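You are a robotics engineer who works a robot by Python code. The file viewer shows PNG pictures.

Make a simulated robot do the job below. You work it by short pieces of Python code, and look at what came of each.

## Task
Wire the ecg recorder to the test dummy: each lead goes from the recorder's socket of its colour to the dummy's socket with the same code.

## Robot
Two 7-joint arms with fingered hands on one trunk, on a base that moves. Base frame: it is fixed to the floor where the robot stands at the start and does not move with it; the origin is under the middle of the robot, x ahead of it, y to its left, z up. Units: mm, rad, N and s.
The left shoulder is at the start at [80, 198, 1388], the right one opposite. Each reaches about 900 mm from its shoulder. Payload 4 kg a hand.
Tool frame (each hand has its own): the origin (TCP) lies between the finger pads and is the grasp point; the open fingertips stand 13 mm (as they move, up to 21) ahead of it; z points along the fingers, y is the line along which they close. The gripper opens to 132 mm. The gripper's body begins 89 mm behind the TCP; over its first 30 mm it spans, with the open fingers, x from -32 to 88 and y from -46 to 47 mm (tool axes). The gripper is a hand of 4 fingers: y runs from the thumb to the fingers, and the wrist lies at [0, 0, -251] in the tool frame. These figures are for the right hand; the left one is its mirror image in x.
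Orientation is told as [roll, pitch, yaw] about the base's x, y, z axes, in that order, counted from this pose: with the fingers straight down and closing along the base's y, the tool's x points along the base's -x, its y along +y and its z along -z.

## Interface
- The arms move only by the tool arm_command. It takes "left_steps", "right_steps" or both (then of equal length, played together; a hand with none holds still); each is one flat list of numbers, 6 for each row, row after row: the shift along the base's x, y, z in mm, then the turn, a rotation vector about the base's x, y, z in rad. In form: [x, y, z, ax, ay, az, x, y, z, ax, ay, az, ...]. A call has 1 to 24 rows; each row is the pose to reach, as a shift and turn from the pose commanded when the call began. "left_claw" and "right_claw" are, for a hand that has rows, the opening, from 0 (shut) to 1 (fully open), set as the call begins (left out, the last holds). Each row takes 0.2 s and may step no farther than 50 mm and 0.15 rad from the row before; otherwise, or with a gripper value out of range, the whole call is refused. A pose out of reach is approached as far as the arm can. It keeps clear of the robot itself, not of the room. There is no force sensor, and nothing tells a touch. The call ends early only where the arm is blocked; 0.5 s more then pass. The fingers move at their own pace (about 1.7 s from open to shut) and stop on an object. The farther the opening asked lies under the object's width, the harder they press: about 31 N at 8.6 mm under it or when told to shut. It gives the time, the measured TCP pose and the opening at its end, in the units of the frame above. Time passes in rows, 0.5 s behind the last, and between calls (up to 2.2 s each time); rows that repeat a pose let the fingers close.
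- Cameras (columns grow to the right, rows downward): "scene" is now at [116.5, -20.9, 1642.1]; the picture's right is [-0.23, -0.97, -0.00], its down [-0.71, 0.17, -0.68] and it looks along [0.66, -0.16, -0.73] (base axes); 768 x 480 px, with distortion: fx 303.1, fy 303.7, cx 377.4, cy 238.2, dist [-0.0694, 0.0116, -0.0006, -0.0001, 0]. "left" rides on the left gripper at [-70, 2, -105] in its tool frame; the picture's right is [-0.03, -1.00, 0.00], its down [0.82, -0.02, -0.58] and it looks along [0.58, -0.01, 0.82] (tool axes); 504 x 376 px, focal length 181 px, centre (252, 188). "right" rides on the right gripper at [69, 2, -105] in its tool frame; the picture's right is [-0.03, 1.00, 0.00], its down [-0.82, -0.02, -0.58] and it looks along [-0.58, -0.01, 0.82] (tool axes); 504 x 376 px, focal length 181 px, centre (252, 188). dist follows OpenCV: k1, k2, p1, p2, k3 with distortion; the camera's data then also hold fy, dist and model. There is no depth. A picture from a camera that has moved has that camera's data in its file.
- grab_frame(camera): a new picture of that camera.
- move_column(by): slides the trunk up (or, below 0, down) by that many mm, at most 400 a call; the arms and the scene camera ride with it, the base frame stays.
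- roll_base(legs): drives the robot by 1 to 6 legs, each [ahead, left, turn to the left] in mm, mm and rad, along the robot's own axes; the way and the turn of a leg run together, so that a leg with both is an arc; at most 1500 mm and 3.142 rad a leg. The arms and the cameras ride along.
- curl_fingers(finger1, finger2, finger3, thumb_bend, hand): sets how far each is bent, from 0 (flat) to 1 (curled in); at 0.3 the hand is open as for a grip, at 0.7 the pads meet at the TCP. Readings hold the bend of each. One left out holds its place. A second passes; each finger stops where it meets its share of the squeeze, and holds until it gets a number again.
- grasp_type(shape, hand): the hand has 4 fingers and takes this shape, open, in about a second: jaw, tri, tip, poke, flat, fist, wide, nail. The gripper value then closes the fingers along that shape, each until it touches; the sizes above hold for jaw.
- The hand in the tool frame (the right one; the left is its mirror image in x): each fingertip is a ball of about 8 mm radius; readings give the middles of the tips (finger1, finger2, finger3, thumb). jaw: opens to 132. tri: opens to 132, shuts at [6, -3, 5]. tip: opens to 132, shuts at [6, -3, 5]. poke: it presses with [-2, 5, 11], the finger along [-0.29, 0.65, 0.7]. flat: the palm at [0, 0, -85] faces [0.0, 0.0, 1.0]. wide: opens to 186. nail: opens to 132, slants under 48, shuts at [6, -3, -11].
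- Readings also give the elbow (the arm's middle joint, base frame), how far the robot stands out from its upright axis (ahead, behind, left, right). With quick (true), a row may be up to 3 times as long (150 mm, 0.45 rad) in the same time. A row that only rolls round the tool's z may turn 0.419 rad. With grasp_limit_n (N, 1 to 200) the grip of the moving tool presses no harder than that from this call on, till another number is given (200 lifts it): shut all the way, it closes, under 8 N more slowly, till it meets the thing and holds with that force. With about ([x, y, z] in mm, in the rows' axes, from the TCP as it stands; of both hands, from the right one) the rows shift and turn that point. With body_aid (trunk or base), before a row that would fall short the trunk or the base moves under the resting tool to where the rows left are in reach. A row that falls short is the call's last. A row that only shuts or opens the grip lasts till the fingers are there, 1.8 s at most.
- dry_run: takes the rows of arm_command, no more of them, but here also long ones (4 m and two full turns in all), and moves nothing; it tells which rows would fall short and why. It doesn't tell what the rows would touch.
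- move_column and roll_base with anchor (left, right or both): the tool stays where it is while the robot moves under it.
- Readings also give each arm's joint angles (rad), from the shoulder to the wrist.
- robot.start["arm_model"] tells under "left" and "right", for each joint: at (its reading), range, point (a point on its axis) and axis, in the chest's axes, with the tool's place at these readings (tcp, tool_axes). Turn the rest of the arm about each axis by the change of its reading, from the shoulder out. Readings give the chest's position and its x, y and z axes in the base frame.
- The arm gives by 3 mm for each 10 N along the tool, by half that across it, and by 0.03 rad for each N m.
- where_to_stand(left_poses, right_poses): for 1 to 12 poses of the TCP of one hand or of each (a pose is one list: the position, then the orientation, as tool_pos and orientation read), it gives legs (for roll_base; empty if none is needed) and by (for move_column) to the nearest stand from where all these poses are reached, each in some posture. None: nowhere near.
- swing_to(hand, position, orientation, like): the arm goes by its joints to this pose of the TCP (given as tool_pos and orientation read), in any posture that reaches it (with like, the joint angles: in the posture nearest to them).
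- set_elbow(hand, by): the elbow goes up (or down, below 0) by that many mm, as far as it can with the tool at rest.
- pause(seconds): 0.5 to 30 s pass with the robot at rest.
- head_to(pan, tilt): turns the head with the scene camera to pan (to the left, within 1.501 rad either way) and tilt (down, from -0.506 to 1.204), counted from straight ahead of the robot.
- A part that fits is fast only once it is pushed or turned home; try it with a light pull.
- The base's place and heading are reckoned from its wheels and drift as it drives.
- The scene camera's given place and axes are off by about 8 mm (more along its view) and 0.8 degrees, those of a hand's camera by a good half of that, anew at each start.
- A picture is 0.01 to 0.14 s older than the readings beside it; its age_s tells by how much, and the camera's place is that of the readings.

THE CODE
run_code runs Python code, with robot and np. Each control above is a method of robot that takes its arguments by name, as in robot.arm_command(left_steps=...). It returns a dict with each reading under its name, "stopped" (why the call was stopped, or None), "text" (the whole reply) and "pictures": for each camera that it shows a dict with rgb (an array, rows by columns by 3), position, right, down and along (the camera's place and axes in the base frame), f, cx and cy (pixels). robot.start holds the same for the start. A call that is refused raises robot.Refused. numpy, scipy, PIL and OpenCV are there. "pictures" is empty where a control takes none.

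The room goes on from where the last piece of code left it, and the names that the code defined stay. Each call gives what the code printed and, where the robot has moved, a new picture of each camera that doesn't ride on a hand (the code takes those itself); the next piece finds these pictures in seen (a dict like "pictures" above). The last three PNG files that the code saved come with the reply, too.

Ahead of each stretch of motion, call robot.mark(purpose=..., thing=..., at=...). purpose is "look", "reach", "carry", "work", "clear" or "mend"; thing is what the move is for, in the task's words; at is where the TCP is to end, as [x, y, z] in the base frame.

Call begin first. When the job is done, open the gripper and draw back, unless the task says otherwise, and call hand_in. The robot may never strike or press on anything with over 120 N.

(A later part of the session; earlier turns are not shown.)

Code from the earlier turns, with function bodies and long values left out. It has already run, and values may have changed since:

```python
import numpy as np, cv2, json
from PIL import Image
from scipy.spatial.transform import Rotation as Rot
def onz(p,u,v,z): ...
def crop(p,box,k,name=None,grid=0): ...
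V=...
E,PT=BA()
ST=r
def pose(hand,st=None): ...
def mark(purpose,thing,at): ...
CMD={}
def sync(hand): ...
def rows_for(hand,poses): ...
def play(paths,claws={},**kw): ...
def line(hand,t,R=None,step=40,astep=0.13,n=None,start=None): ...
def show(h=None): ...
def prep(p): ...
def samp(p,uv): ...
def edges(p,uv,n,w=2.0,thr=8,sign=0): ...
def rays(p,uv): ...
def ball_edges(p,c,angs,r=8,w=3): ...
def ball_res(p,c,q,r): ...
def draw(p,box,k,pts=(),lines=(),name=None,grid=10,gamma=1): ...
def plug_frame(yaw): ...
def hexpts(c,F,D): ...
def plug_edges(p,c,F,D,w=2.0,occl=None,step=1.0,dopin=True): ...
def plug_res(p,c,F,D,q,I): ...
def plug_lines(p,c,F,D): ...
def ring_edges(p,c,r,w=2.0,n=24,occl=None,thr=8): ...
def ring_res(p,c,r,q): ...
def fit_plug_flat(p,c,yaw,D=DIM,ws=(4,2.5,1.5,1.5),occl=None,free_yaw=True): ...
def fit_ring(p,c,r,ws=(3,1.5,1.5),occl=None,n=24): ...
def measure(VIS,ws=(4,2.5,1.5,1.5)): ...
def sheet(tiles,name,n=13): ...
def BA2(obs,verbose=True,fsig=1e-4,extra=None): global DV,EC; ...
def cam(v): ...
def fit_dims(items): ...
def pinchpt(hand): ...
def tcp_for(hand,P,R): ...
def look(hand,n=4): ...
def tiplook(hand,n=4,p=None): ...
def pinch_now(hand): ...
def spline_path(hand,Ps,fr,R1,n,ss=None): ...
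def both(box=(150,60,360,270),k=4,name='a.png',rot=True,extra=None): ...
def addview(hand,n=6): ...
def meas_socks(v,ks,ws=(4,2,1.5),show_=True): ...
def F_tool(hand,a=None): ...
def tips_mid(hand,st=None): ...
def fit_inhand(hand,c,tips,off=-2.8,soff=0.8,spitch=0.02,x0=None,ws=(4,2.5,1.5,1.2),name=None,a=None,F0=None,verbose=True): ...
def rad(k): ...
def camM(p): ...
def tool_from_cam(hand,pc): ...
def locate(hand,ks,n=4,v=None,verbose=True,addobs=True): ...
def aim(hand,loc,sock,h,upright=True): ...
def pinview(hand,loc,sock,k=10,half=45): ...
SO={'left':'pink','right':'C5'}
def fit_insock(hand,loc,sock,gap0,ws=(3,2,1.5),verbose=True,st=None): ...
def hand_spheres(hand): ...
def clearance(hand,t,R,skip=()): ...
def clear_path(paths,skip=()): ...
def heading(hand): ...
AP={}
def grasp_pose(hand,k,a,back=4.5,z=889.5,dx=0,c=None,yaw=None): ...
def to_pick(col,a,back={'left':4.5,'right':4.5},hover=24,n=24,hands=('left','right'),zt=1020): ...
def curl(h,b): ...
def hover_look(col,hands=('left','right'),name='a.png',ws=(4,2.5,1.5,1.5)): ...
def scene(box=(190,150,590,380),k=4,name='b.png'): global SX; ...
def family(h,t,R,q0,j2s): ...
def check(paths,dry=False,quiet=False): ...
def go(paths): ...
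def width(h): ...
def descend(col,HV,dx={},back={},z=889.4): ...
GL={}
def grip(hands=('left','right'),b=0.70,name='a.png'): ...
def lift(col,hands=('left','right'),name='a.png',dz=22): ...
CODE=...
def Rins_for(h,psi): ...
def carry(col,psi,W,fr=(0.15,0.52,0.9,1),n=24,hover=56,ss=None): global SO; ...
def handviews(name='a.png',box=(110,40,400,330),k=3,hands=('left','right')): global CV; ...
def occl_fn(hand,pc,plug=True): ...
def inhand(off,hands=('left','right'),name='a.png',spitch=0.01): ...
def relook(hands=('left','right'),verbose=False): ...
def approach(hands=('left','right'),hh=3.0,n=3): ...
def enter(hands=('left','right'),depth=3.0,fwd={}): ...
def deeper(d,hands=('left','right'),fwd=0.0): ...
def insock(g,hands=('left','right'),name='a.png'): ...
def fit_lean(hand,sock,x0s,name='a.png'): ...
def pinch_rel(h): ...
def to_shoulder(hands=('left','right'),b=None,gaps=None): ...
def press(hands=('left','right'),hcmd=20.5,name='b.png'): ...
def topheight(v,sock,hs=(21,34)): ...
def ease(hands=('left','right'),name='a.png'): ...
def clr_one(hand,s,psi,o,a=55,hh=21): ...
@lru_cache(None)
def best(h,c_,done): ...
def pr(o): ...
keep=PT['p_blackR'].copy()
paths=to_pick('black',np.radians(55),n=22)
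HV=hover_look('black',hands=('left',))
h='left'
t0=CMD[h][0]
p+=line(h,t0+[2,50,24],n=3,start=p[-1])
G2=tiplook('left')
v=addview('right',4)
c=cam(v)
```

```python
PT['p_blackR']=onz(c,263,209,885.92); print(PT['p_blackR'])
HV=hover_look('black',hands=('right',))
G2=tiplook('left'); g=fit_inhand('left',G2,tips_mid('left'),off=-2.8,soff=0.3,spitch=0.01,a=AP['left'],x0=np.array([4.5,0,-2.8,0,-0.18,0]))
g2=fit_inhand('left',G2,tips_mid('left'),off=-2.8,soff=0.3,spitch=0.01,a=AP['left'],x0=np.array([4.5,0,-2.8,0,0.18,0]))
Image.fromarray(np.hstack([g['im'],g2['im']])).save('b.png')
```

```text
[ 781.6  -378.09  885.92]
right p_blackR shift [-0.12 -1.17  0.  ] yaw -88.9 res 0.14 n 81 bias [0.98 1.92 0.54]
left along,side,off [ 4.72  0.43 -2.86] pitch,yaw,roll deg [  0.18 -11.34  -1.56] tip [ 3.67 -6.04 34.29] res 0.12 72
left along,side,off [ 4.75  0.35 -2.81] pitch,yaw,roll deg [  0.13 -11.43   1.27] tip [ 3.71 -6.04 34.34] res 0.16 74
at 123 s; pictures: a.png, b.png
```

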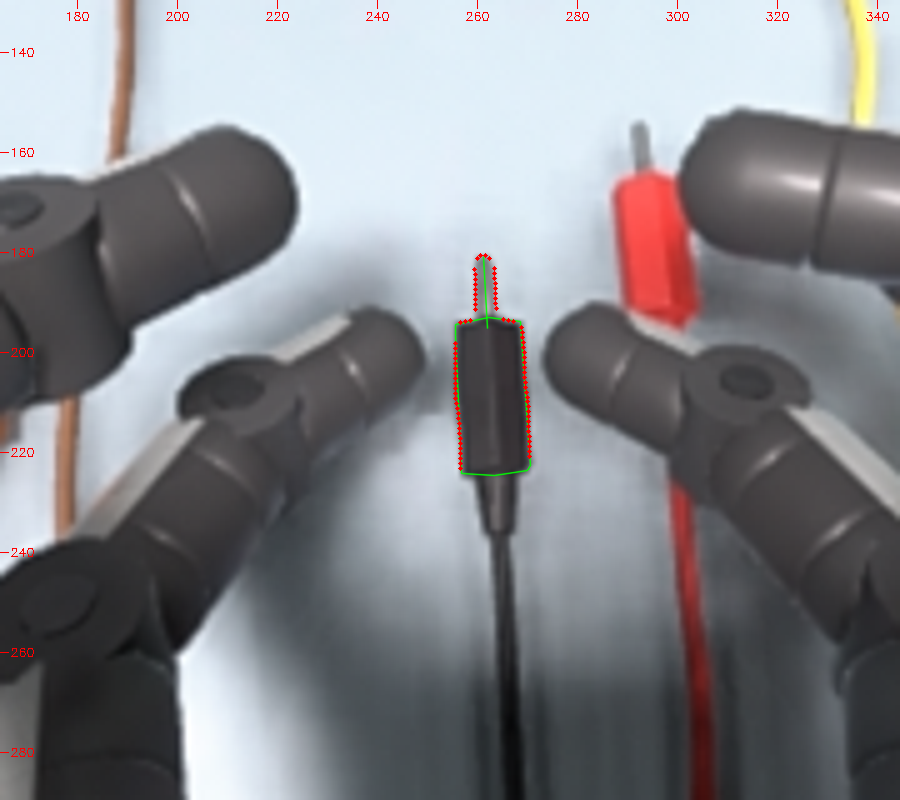

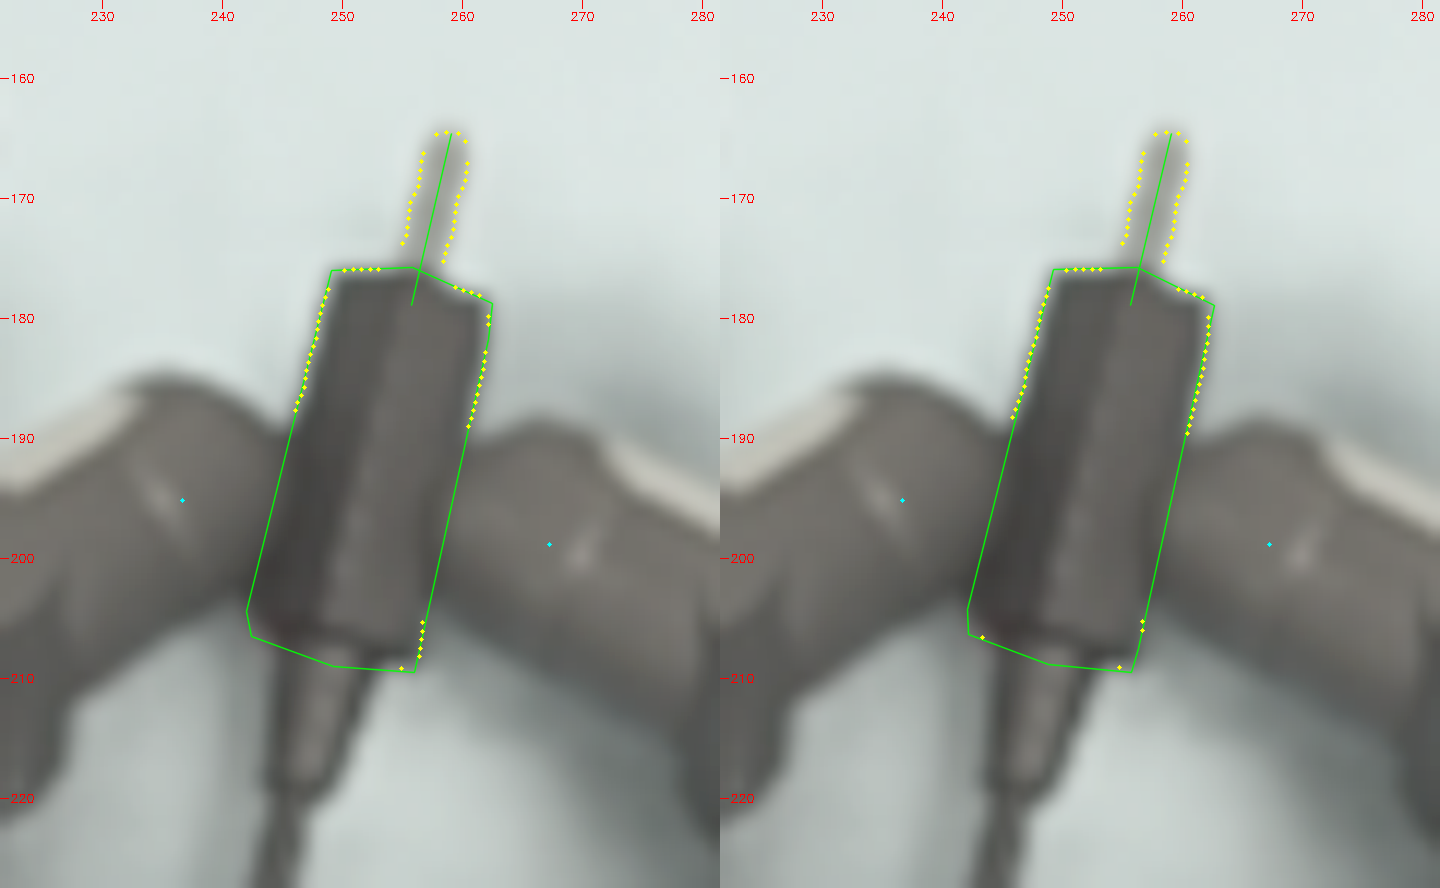

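```python
GL['left']=G2; GSTL=ST
descend('black',HV)
grip(('right',),name='b.png'); GST=ST
```

```text
right width 23.8 [[-17.9, 11.9, 7.5], [-17.2, -11.9, 7.1]] err [1.2  2.09 2.05]
at 126 s; pictures: scene, b.png
```

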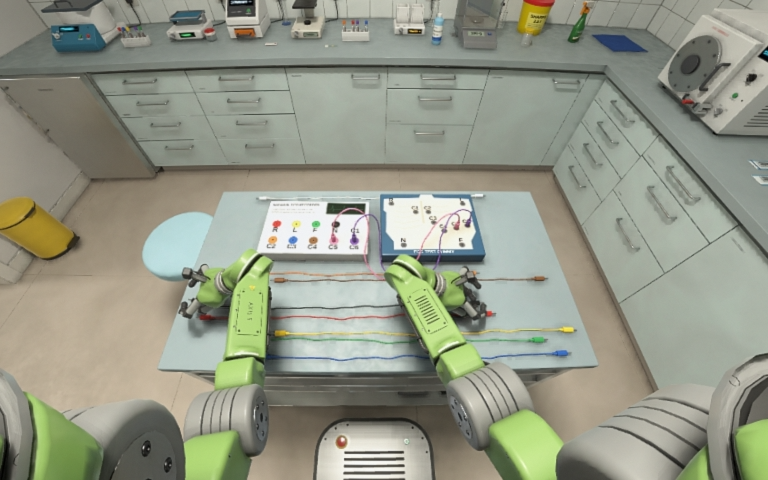

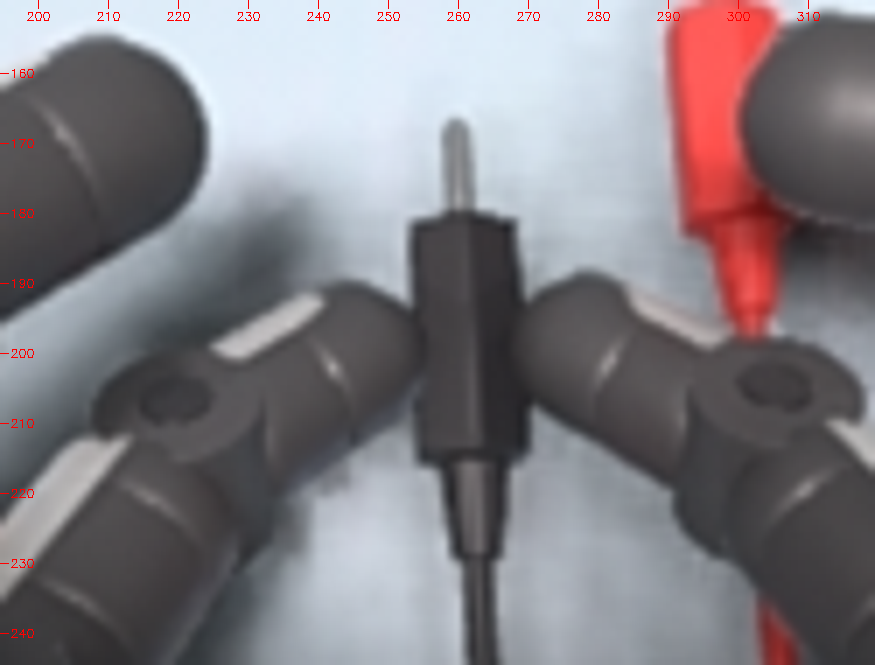

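```python
lift('black',('right',))
W={'left':[[800,300,1010],[895,175,1035],[992,82,1005]],'right':[[788,-345,1005],[820,-255,1020],[872,-200,1000]]}
paths=carry('black',{'left':-70,'right':3},W,n=22)
clear_path(paths); print(check(paths,True))
```

```text
right width 23.8 [[-17.9, 11.9, 7.5], [-17.2, -11.9, 7.1]]
left {'table': '48@0', 'box': '40@21', 'plugs': '28@21'}
right {'table': '46@0', 'box': '41@21', 'plugs': '99@0'}
hands apart 159
left 22 step 32 0.131 ik 0.4 min [ 0.12 -0.46  0.7   0.27 -0.42 -2.26 -2.7 ] max [ 0.21  0.52  1.42  0.91  1.11 -1.65 -2.31] end [ 0.13  0.52  0.7   0.27  1.1  -1.65 -2.51] | trunk margin 22 row 3
right 22 step 24 0.169 ik 0.0 min [-0.34 -0.73  1.24  0.6  -0.13 -2.42 -2.07] max [-0.27 -0.39  1.65  1.02  0.43 -1.31 -0.96] end [-0.27 -0.47  1.31  0.87  0.23 -1.31 -0.97] | trunk margin 48 row 18
every row is in reach
False
at 127 s; pictures: scene, a.png
```

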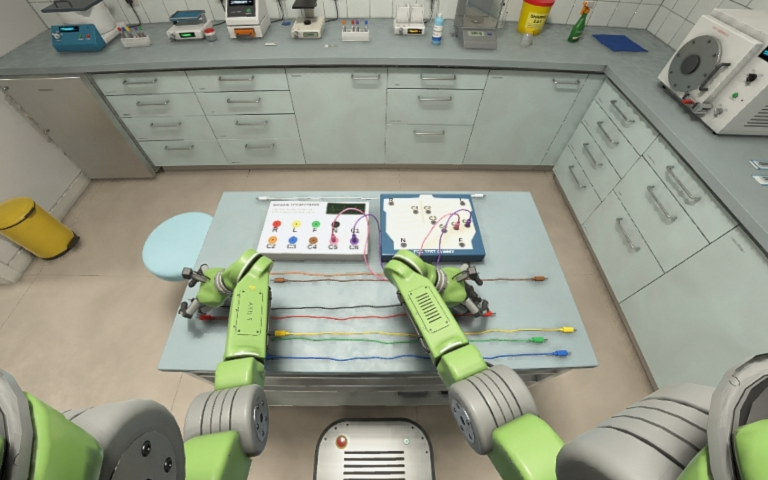

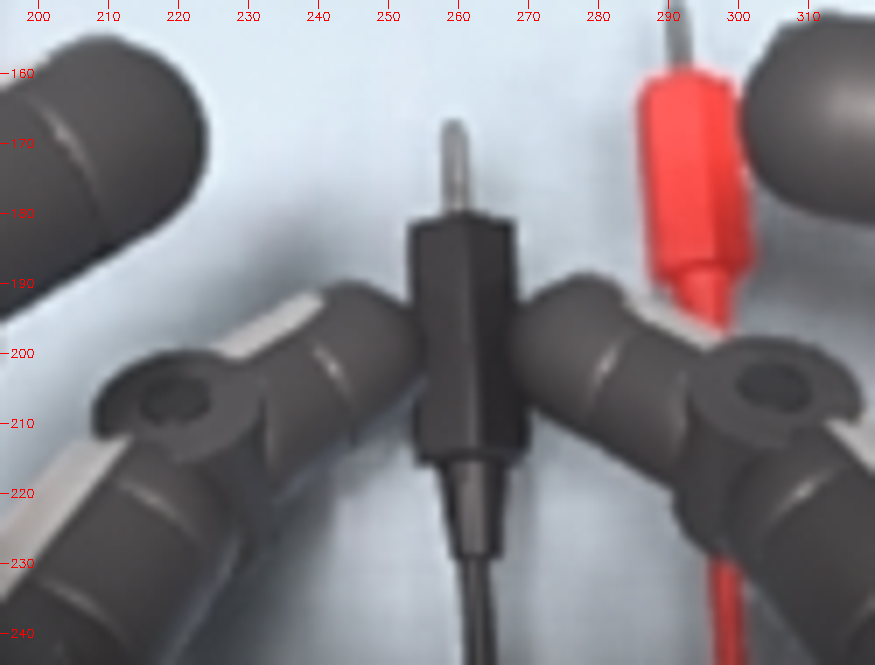

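```python
def carry(col,psi,W,fr=(0.19,0.52,0.86,1),n=24,hover=56,ss=None,G={}):
    global SO
    SO={'left':col,'right':CODE[col]}; paths={}
    for h in psi:
        R=Rins_for(h,psi[h]); d=np.array([np.cos(np.radians(psi[h])),np.sin(np.radians(psi[h])),0])
        if h in G:
            e=R@G[h]['F'][:,0]; ax=np.cross(e,[0,0,-1.]); R=Rot.from_rotvec(ax/np.linalg.norm(ax)*np.arcsin(np.linalg.norm(ax))).as_matrix()@R
        paths[h]=spline_path(h,list(W[h])+[PT['s_'+SO[h]]+[0,0,hover]-d*4.5],list(fr),R,n,ss)
    return paths
for ps in(-65,-70,-75,-80):
    paths=carry('black',{'left':ps,'right':3},W,G={'left':g})
    t,R=paths['left'][-1]; print(ps,clearance('left',t+[0,0,-33],R), check(paths,quiet=True))
```

```text
-65 {'table': np.float64(47.21629356512176), 'box': np.float64(2.1162935651217367), 'plugs': np.float64(9.024090872452941)} True
-70 {'table': np.float64(47.21629356512176), 'box': np.float64(2.1162935651217367), 'plugs': np.float64(13.92031994570688)} True
left 24 step 29 0.104 ik 4.7 min [ 0.14 -0.44 -0.21  0.14 -0.4  -2.35 -2.72] max [ 0.19  1.21  1.42  0.88  1.17 -1.7  -2.26] end [ 0.15  1.2  -0.21  0.33  1.17 -1.75 -2.54] | trunk margin 22 row 3
-75 {'table': np.float64(47.21629356512176), 'box': np.float64(2.1162935651217367), 'plugs': np.float64(18.026843021482403)} False
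left 24 step 29 0.103 ik 28.5 min [ 0.13 -0.44 -0.34  0.13 -0.41 -2.36 -2.72] max [ 0.19  1.4   1.41  0.88  1.12 -1.65 -2.3 ] end [ 0.14  1.4  -0.34  0.13  1.1  -1.65 -2.72] | trunk margin 22 row 3
-80 {'table': np.float64(47.216293565121646), 'box': np.float64(2.116293565121623), 'plugs': np.float64(18.894157475576954)} False
at 127 s; pictures: none, as the robot has not moved
```

```python
paths=carry('black',{'left':-66,'right':3},W,G={'left':g}); clear_path(paths); assert check(paths,True)
mark('carry','black lead',paths['left'][-1][0]); go(paths)
handviews(); scene((230,130,520,340),6)
show()
```

```text
left {'table': '47@0', 'box': '35@23', 'plugs': '30@23'}
right {'table': '44@0', 'box': '41@23', 'plugs': '99@0'}
hands apart 158
left 24 step 29 0.106 ik 0.3 min [ 0.14 -0.44  0.45  0.17 -0.4  -2.34 -2.7 ] max [ 0.2   0.77  1.42  0.88  1.17 -1.7  -2.18] end [ 0.15  0.77  0.45  0.18  1.17 -1.72 -2.38] | trunk margin 22 row 3
right 24 step 22 0.133 ik 0.0 min [-0.33 -0.69  1.25  0.6  -0.12 -2.39 -2.06] max [-0.27 -0.4   1.65  0.97  0.43 -1.31 -0.97] end [-0.27 -0.47  1.31  0.87  0.23 -1.31 -0.97] | trunk margin 48 row 21
every row is in reach
left t [1015.41   25.91  973.8 ] err [ 1.24 -1.13 -1.5 ] [-1.37 -1.97  4.17] q [0.147, 0.745, 0.473, 0.19, 1.173, -1.719, -2.372] 
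   w 40.6 [0.62, 0.65, 0.68, 0.44] [[-17.9, 27.1, -11.5], [19.3, 12.0, 9.9], [17.9, -10.9, 5.3], [-17.4, -28.2, -11.1]]
right t [ 927.26 -195.33  976.5 ] err [ 1.93 -0.31  1.28] [-4.24  2.65 -4.22] q [-0.276, -0.48, 1.323, 0.869, 0.227, -1.316, -0.96] 
   w 41.5 [0.62, 0.67, 0.67, 0.44] [[18.5, 27.8, -10.1], [-17.9, 11.9, 7.5], [-17.2, -11.9, 7.1], [18.5, -28.5, -11.1]]
at 133 s; pictures: scene, a.png, b.png
```

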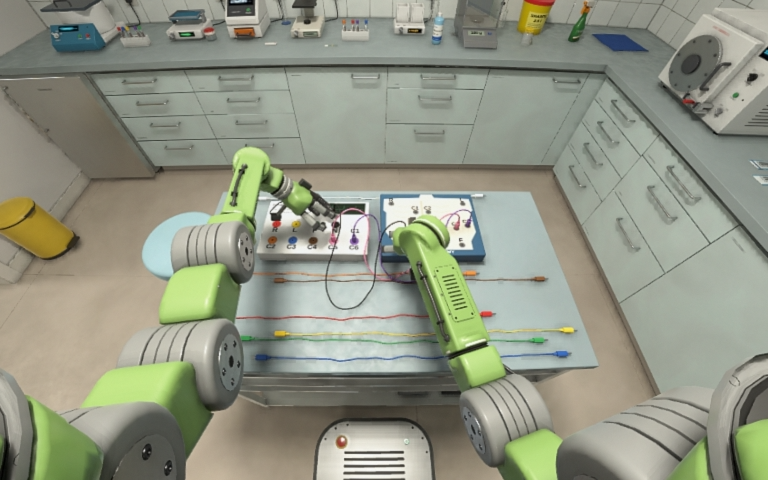

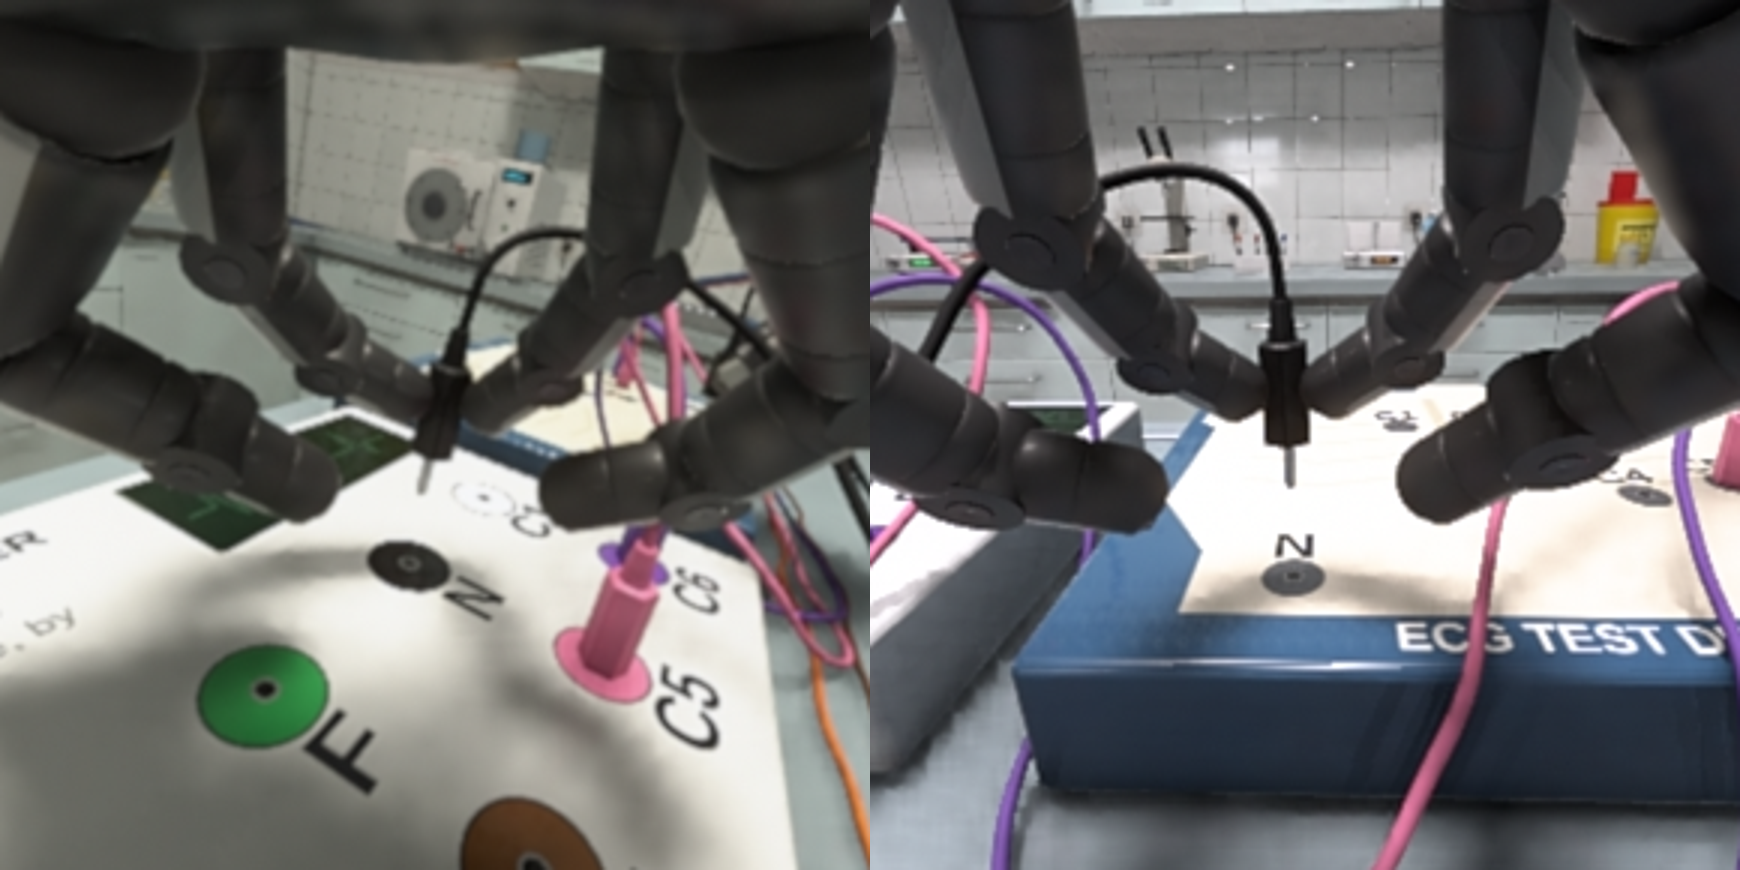

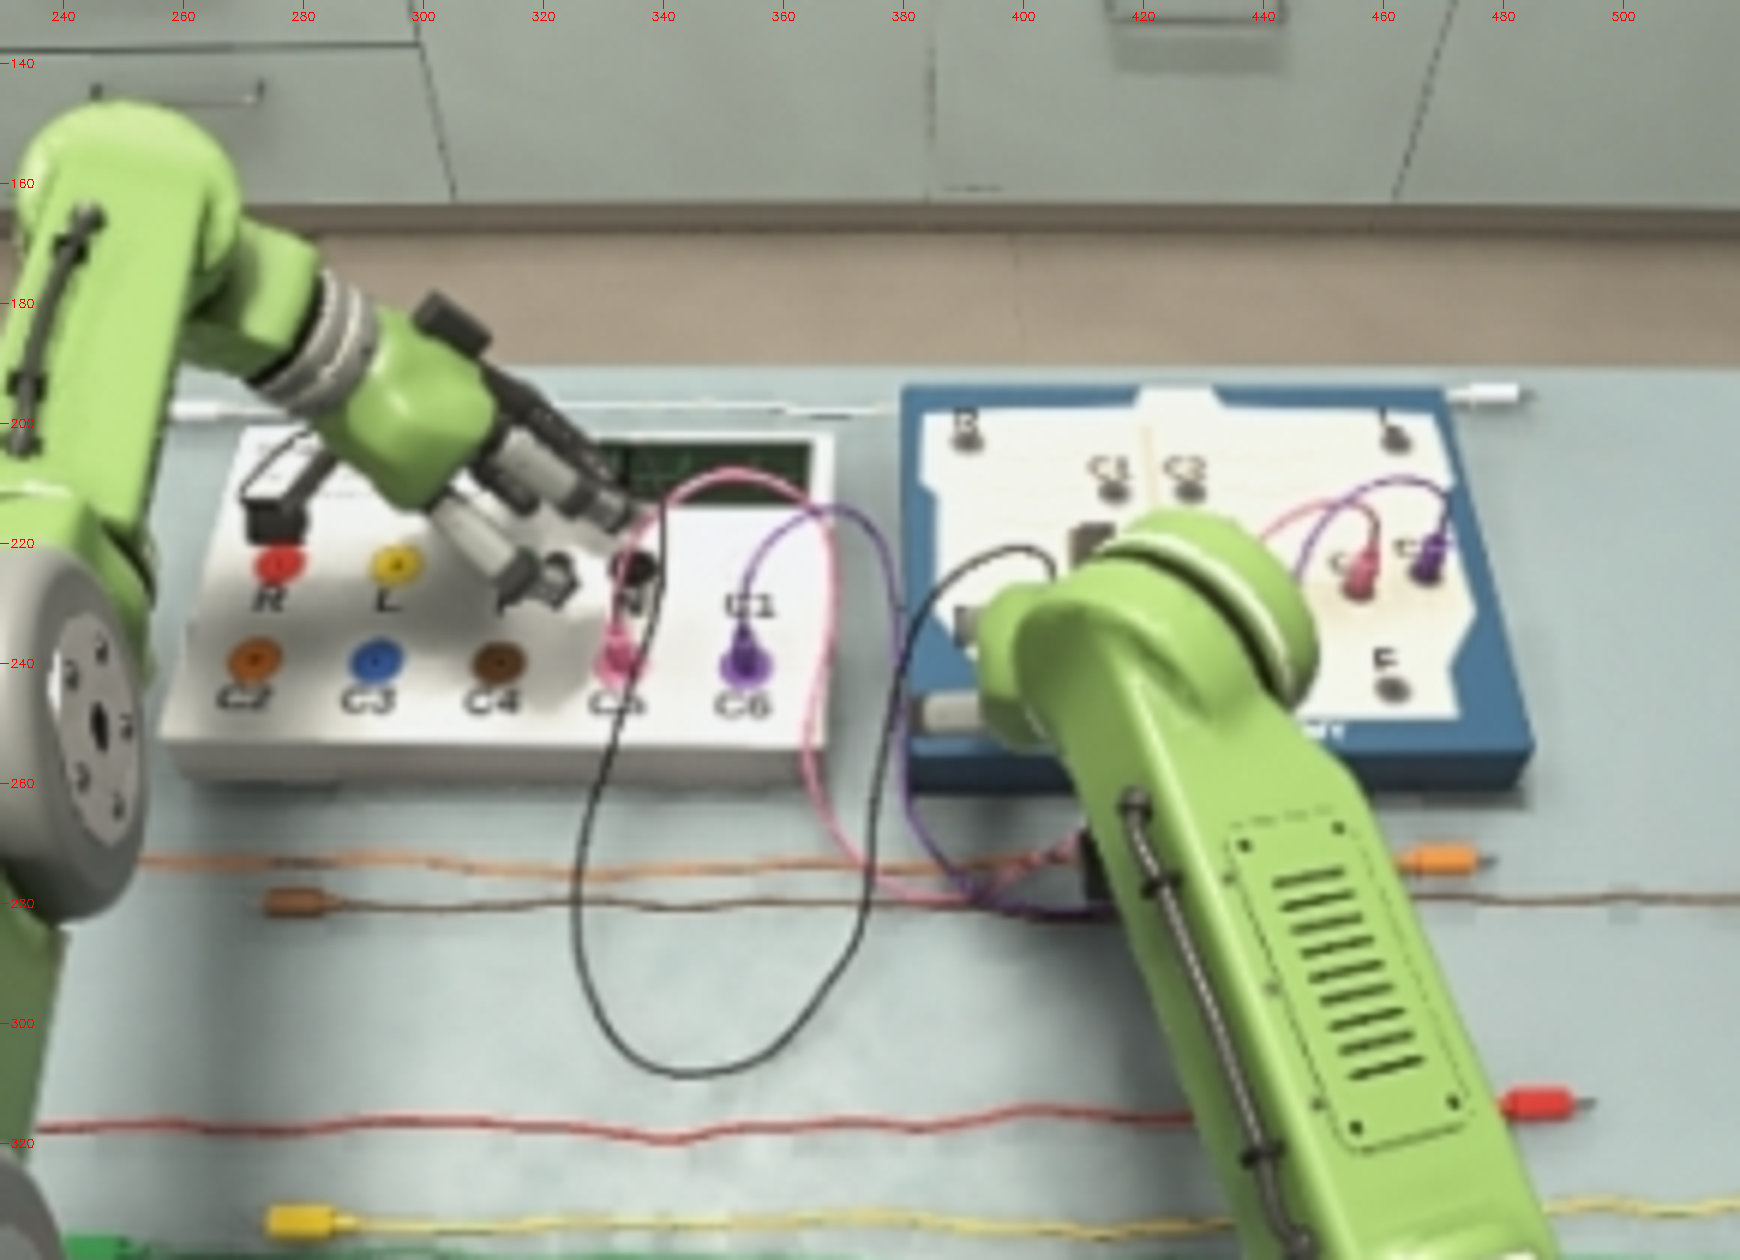

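```python
inhand({'left':-2.9,'right':-3.3})
RG={'left':['black','green','white'],'right':['N','C4']}
LO={h:locate(h,RG[h],v=CV[h]) for h in SO}
for h in SO: aim(h,LO[h],SO[h],3.0)
Image.fromarray(np.hstack([pinview(h,LO[h],SO[h]) for h in SO])).save('b.png')
```

```text
left along,side,off [ 4.31 -0.14 -2.92] pitch,yaw,roll deg [  0.18 -12.32   0.42] tip [ 3.85 -6.14 33.97] res 0.25 68
   tip px at grip [259.16 164.61] now [259.27 164.96]
right along,side,off [ 1.32 -0.14 -3.4 ] pitch,yaw,roll deg [0.29 1.21 0.92] tip [-4.5  -0.51 32.1 ] res 0.16 81
   tip px at grip [259.64 166.51] now [259.16 166.97]
L57 dv [ 0.52 -0.62 -0.45] n {'black': 36, 'green': 36, 'white': 22} {'green': [0.25, -0.11]} t-cmd [ 1.82 -0.18 -0.2 ]
R58 dv [ 0.74  0.39 -0.26] n {'N': 36, 'C4': 20} {'N': [-0.05, -0.02]} t-cmd [-0.07  0.4   2.36]
left black tip: fwd 1.01 left 1.82 up 23.41  tilt fwd 0.0 left 1.1 deg
right N tip: fwd -0.14 left -0.19 up 28.35  tilt fwd 0.1 left -1.3 deg
at 133 s; pictures: a.png, b.png
```

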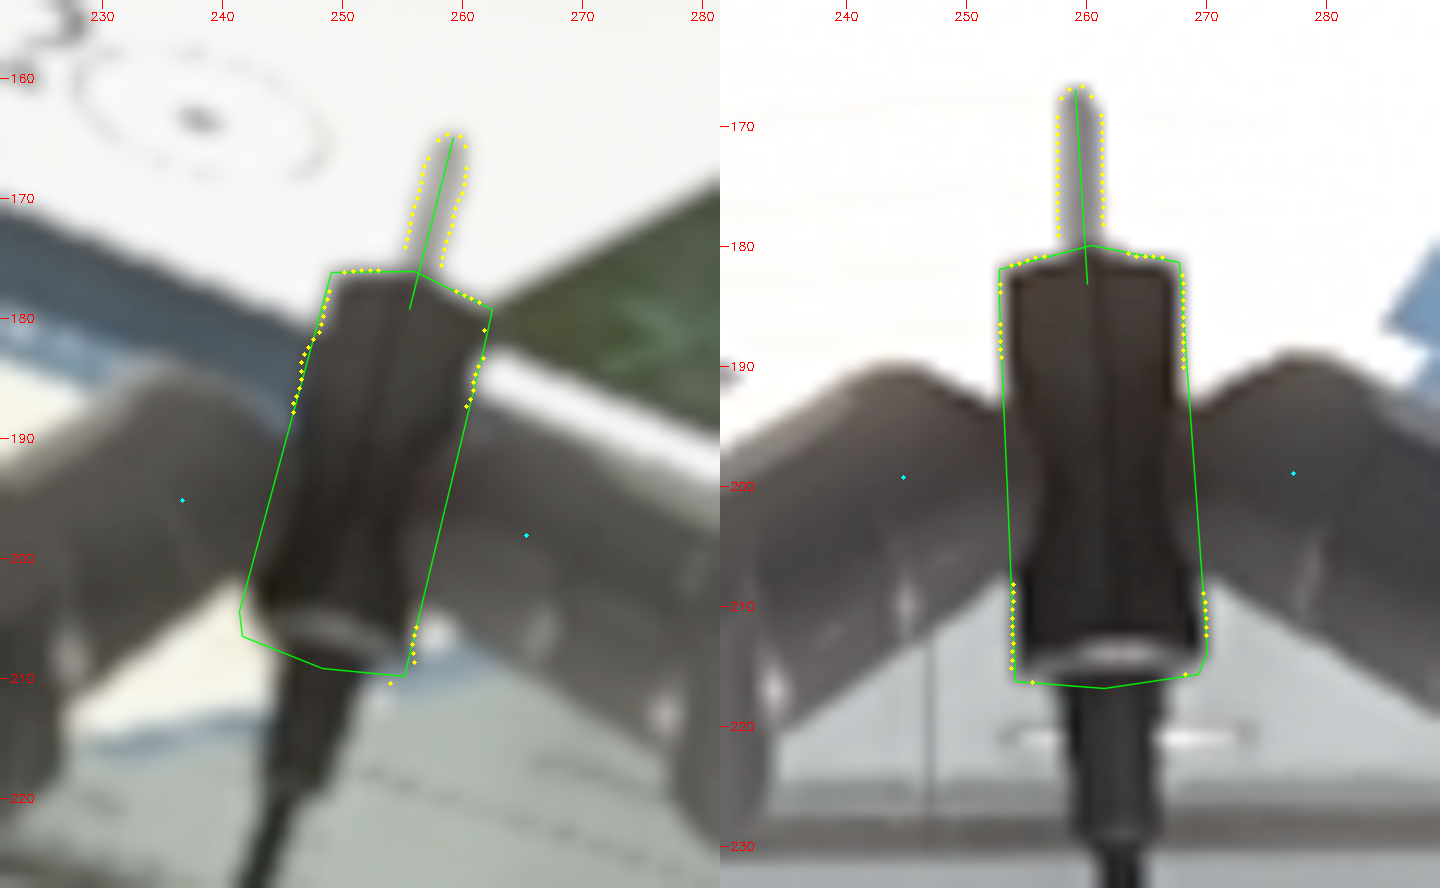

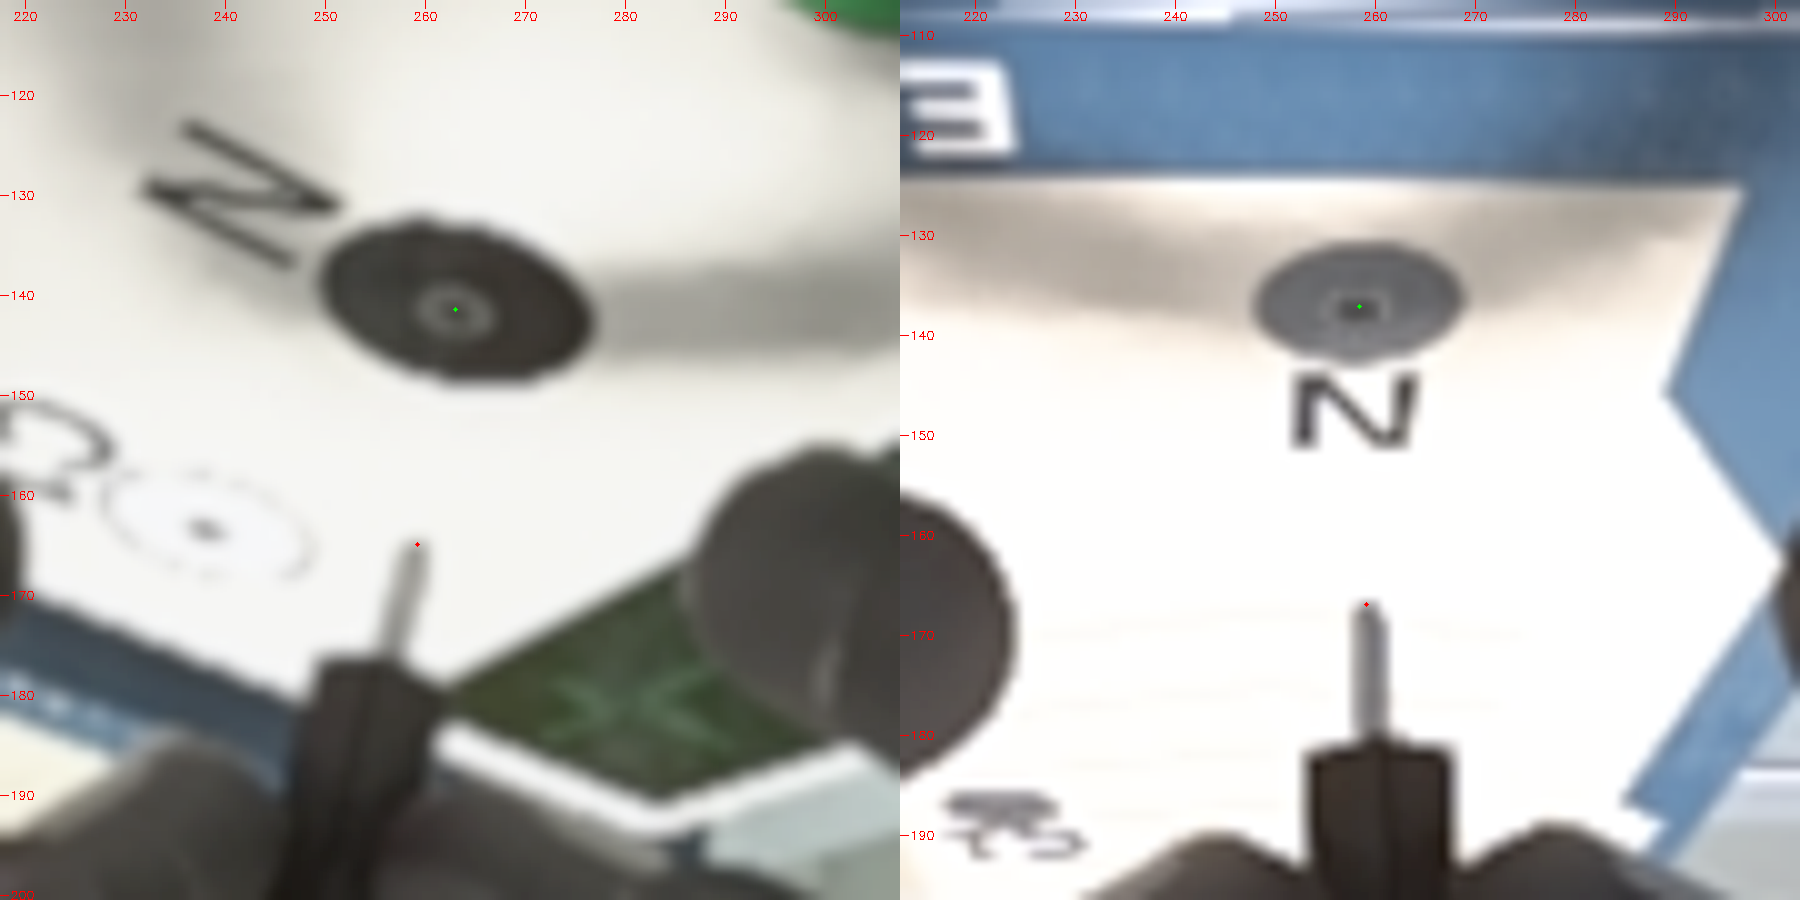

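```python
ks=[k for k in V if k[0] in 'LR' and k[1:].isdigit()]
for k in ks:
    p=V[k][2]; print(k,np.round(p['position']),end='; ')
sel=[k for k in ks if V[k][2]['along'][2]>-0.5]
tiles=[]
for k in sel:
    a=draw(V[k][2],(225,155,290,225),3,grid=0,gamma=0.6); cv2.putText(a,k,(2,12),0,0.5,(255,0,0),1); tiles.append(a)
sheet(tiles,'a.png',10)
```

```text
R0 [ 357. -185. 1091.]; R1 [ 643. -366. 1091.]; L1 [ 792.  -69. 1091.]; R2 [ 681. -345. 1112.]; R3 [ 685. -363. 1144.]; R4 [ 836. -302. 1004.]; R5 [ 828. -424. 1180.]; R6 [ 827. -426. 1054.]; L3 [ 810.   41. 1143.]; L5 [ 828.  202. 1180.]; L6 [ 827.  201. 1055.]; L7 [ 898.  122. 1032.]; R8 [ 922. -457. 1032.]; L9 [ 895.  124. 1010.]; R10 [ 923. -465. 1012.]; L11 [ 897.  124. 1003.]; R12 [ 925. -466. 1007.]; L13 [ 898.  123. 1001.]; R14 [ 923. -465. 1005.]; L15 [897. 124. 991.]; R16 [ 924. -465.  995.]; L17 [ 899.  122. 1015.]; R18 [ 922. -458. 1015.]; L19 [ 899.  121. 1009.]; R20 [ 927. -459. 1010.]; L21 [ 899.  121. 1003.]; R22 [ 925. -458. 1004.]; L23 [ 898.  122. 1002.]; R24 [ 925. -458. 1004.]; L25 [ 899.  121. 1009.]; R26 [ 927. -460. 1009.]; L27 [ 737.  177. 1134.]; R28 [ 734. -511. 1135.]; L29 [ 737.  177. 1133.]; R30 [ 736. -510. 1136.]; L31 [ 727.  161. 1048.]; R32 [ 719. -493. 1048.]; L33 [ 833.   -7. 1020.]; R34 [ 910. -479. 1022.]; L35 [ 832.   -5. 1003.]; R36 [ 906. -481.  999.]; L37 [830.  -4. 995.]; R38 [ 908. -480.  993.]; L39 [832.  -4. 990.]; R40 [ 908. -481.  988.]; L41 [831.  -4. 988.]; L42 [832.  -4. 987.]; L43 [826.  -8. 986.]; L44 [826.  -8. 986.]; L45 [837. -14. 993.]; L46 [836. -15. 993.]; L47 [831.  -5. 971.]; L48 [ 840.   -4. 1009.]; R49 [ 909. -472. 1008.]; L50 [838.  -5. 997.]; R51 [ 908. -472.  999.]; L52 [ 838.   -3. 1004.]; R53 [ 910. -470. 1006.]; L54 [ 778.  265. 1049.]; R55 [ 782. -337.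 1049.]; R56 [ 782. -337. 1049.]; L57 [ 975.  136. 1021.]; R58 [ 809. -200. 1023.];
at 133 s; pictures: a.png
```

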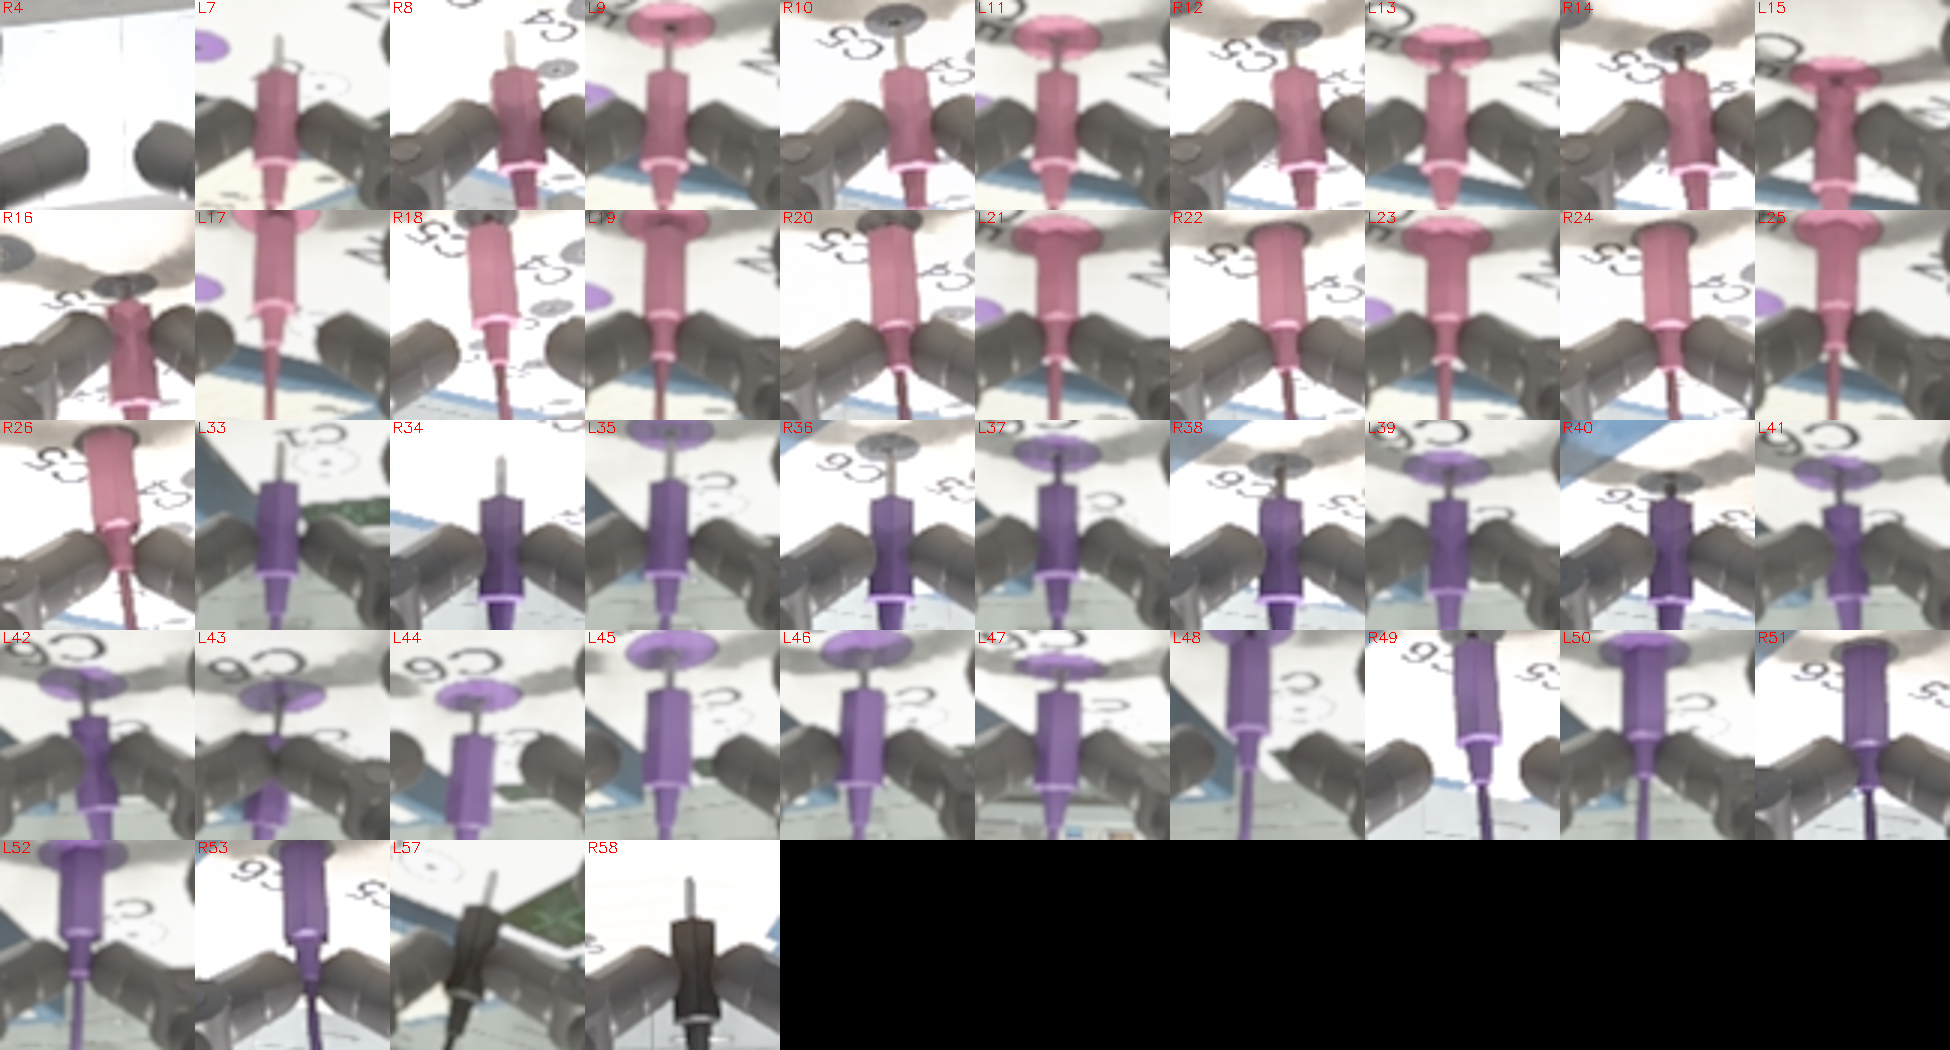

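```python
tiles=[]
for k in ['L7','L33','L57','R8','R34','R58']:
    u0=228 if k[0]=='L' else 238
    a=draw(V[k][2],(u0,178,u0+48,218),13,grid=5,gamma=0.5); cv2.putText(a,k,(300,500),0,0.8,(255,0,0),2); tiles.append(a)
sheet(tiles,'a.png',3)
```

```text
at 133 s; pictures: a.png
```

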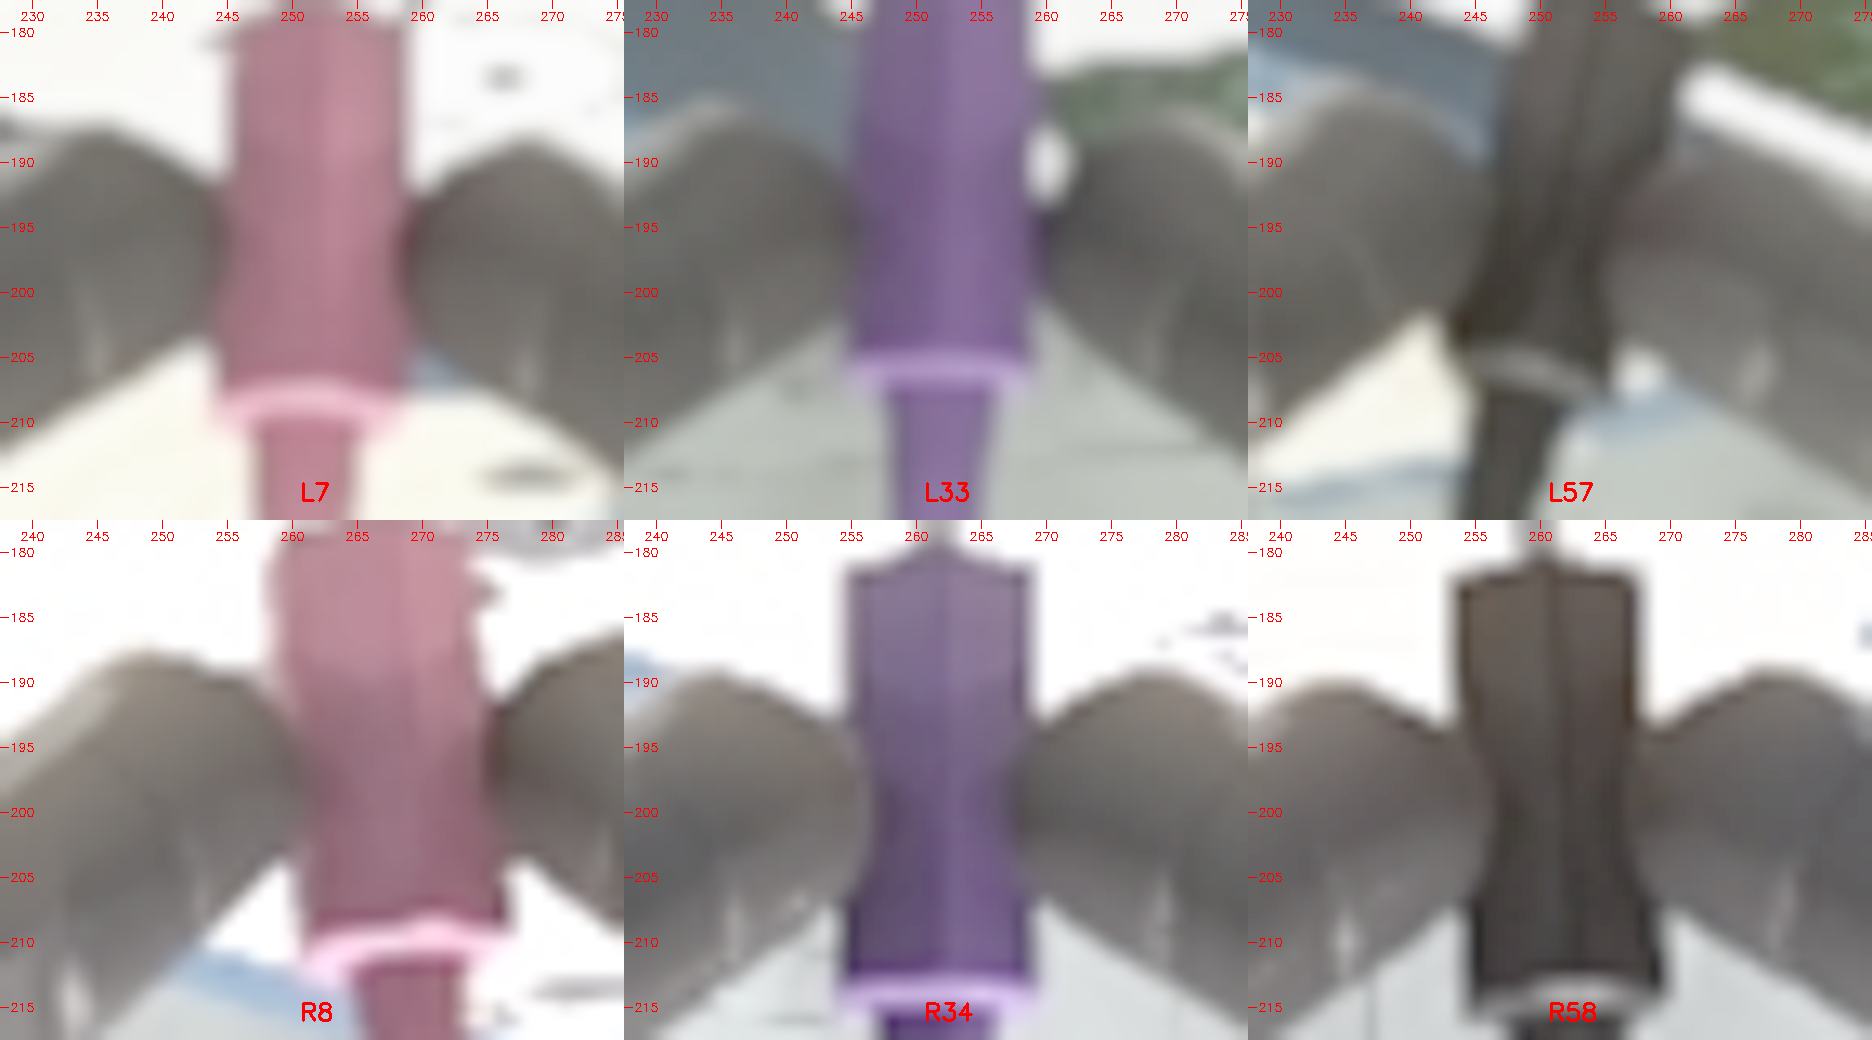

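```python
inhand({'left':-4.5,'right':-4.6})
approach()
Image.fromarray(np.hstack([crop(LO[h]['cam'],(0,0,504,376),2)[::-1,::-1][:,14:-14] for h in SO])).save('b.png')
```

```text
left along,side,off [ 5.01  0.04 -4.51] pitch,yaw,roll deg [  0.13 -12.38  -0.77] tip [ 4.66 -6.22 35.41] res 0.22 68
   tip px at grip [259.15 164.7 ] now [259.27 165.03]
right along,side,off [ 1.8  -0.29 -4.63] pitch,yaw,roll deg [0.19 1.25 1.91] tip [-5.2  -0.48 33.18] res 0.17 80
   tip px at grip [259.65 166.59] now [259.16 167.08]
left black tip: fwd 2.47 left 2.17 up 22.70  tilt fwd -0.2 left 1.1 deg
right N tip: fwd 1.05 left -0.16 up 27.86  tilt fwd -0.0 left -1.3 deg
L59 dv [ 0.55  0.37 -0.62] n {'black': 33, 'green': 36, 'white': 15} {'green': [0.28, -0.16]} t-cmd [ 1.08 -0.08 -0.66]
R60 dv [-0.99  0.11 -0.03] n {'N': 31} {'N': [0.0, 0.01]} t-cmd [0.24 0.95 2.01]
left black tip: fwd -0.25 left -0.85 up 2.44  tilt fwd -0.2 left -0.1 deg
right N tip: fwd 0.32 left 0.45 up 2.62  tilt fwd -0.1 left -0.2 deg
at 134 s; pictures: scene, a.png, b.png
```

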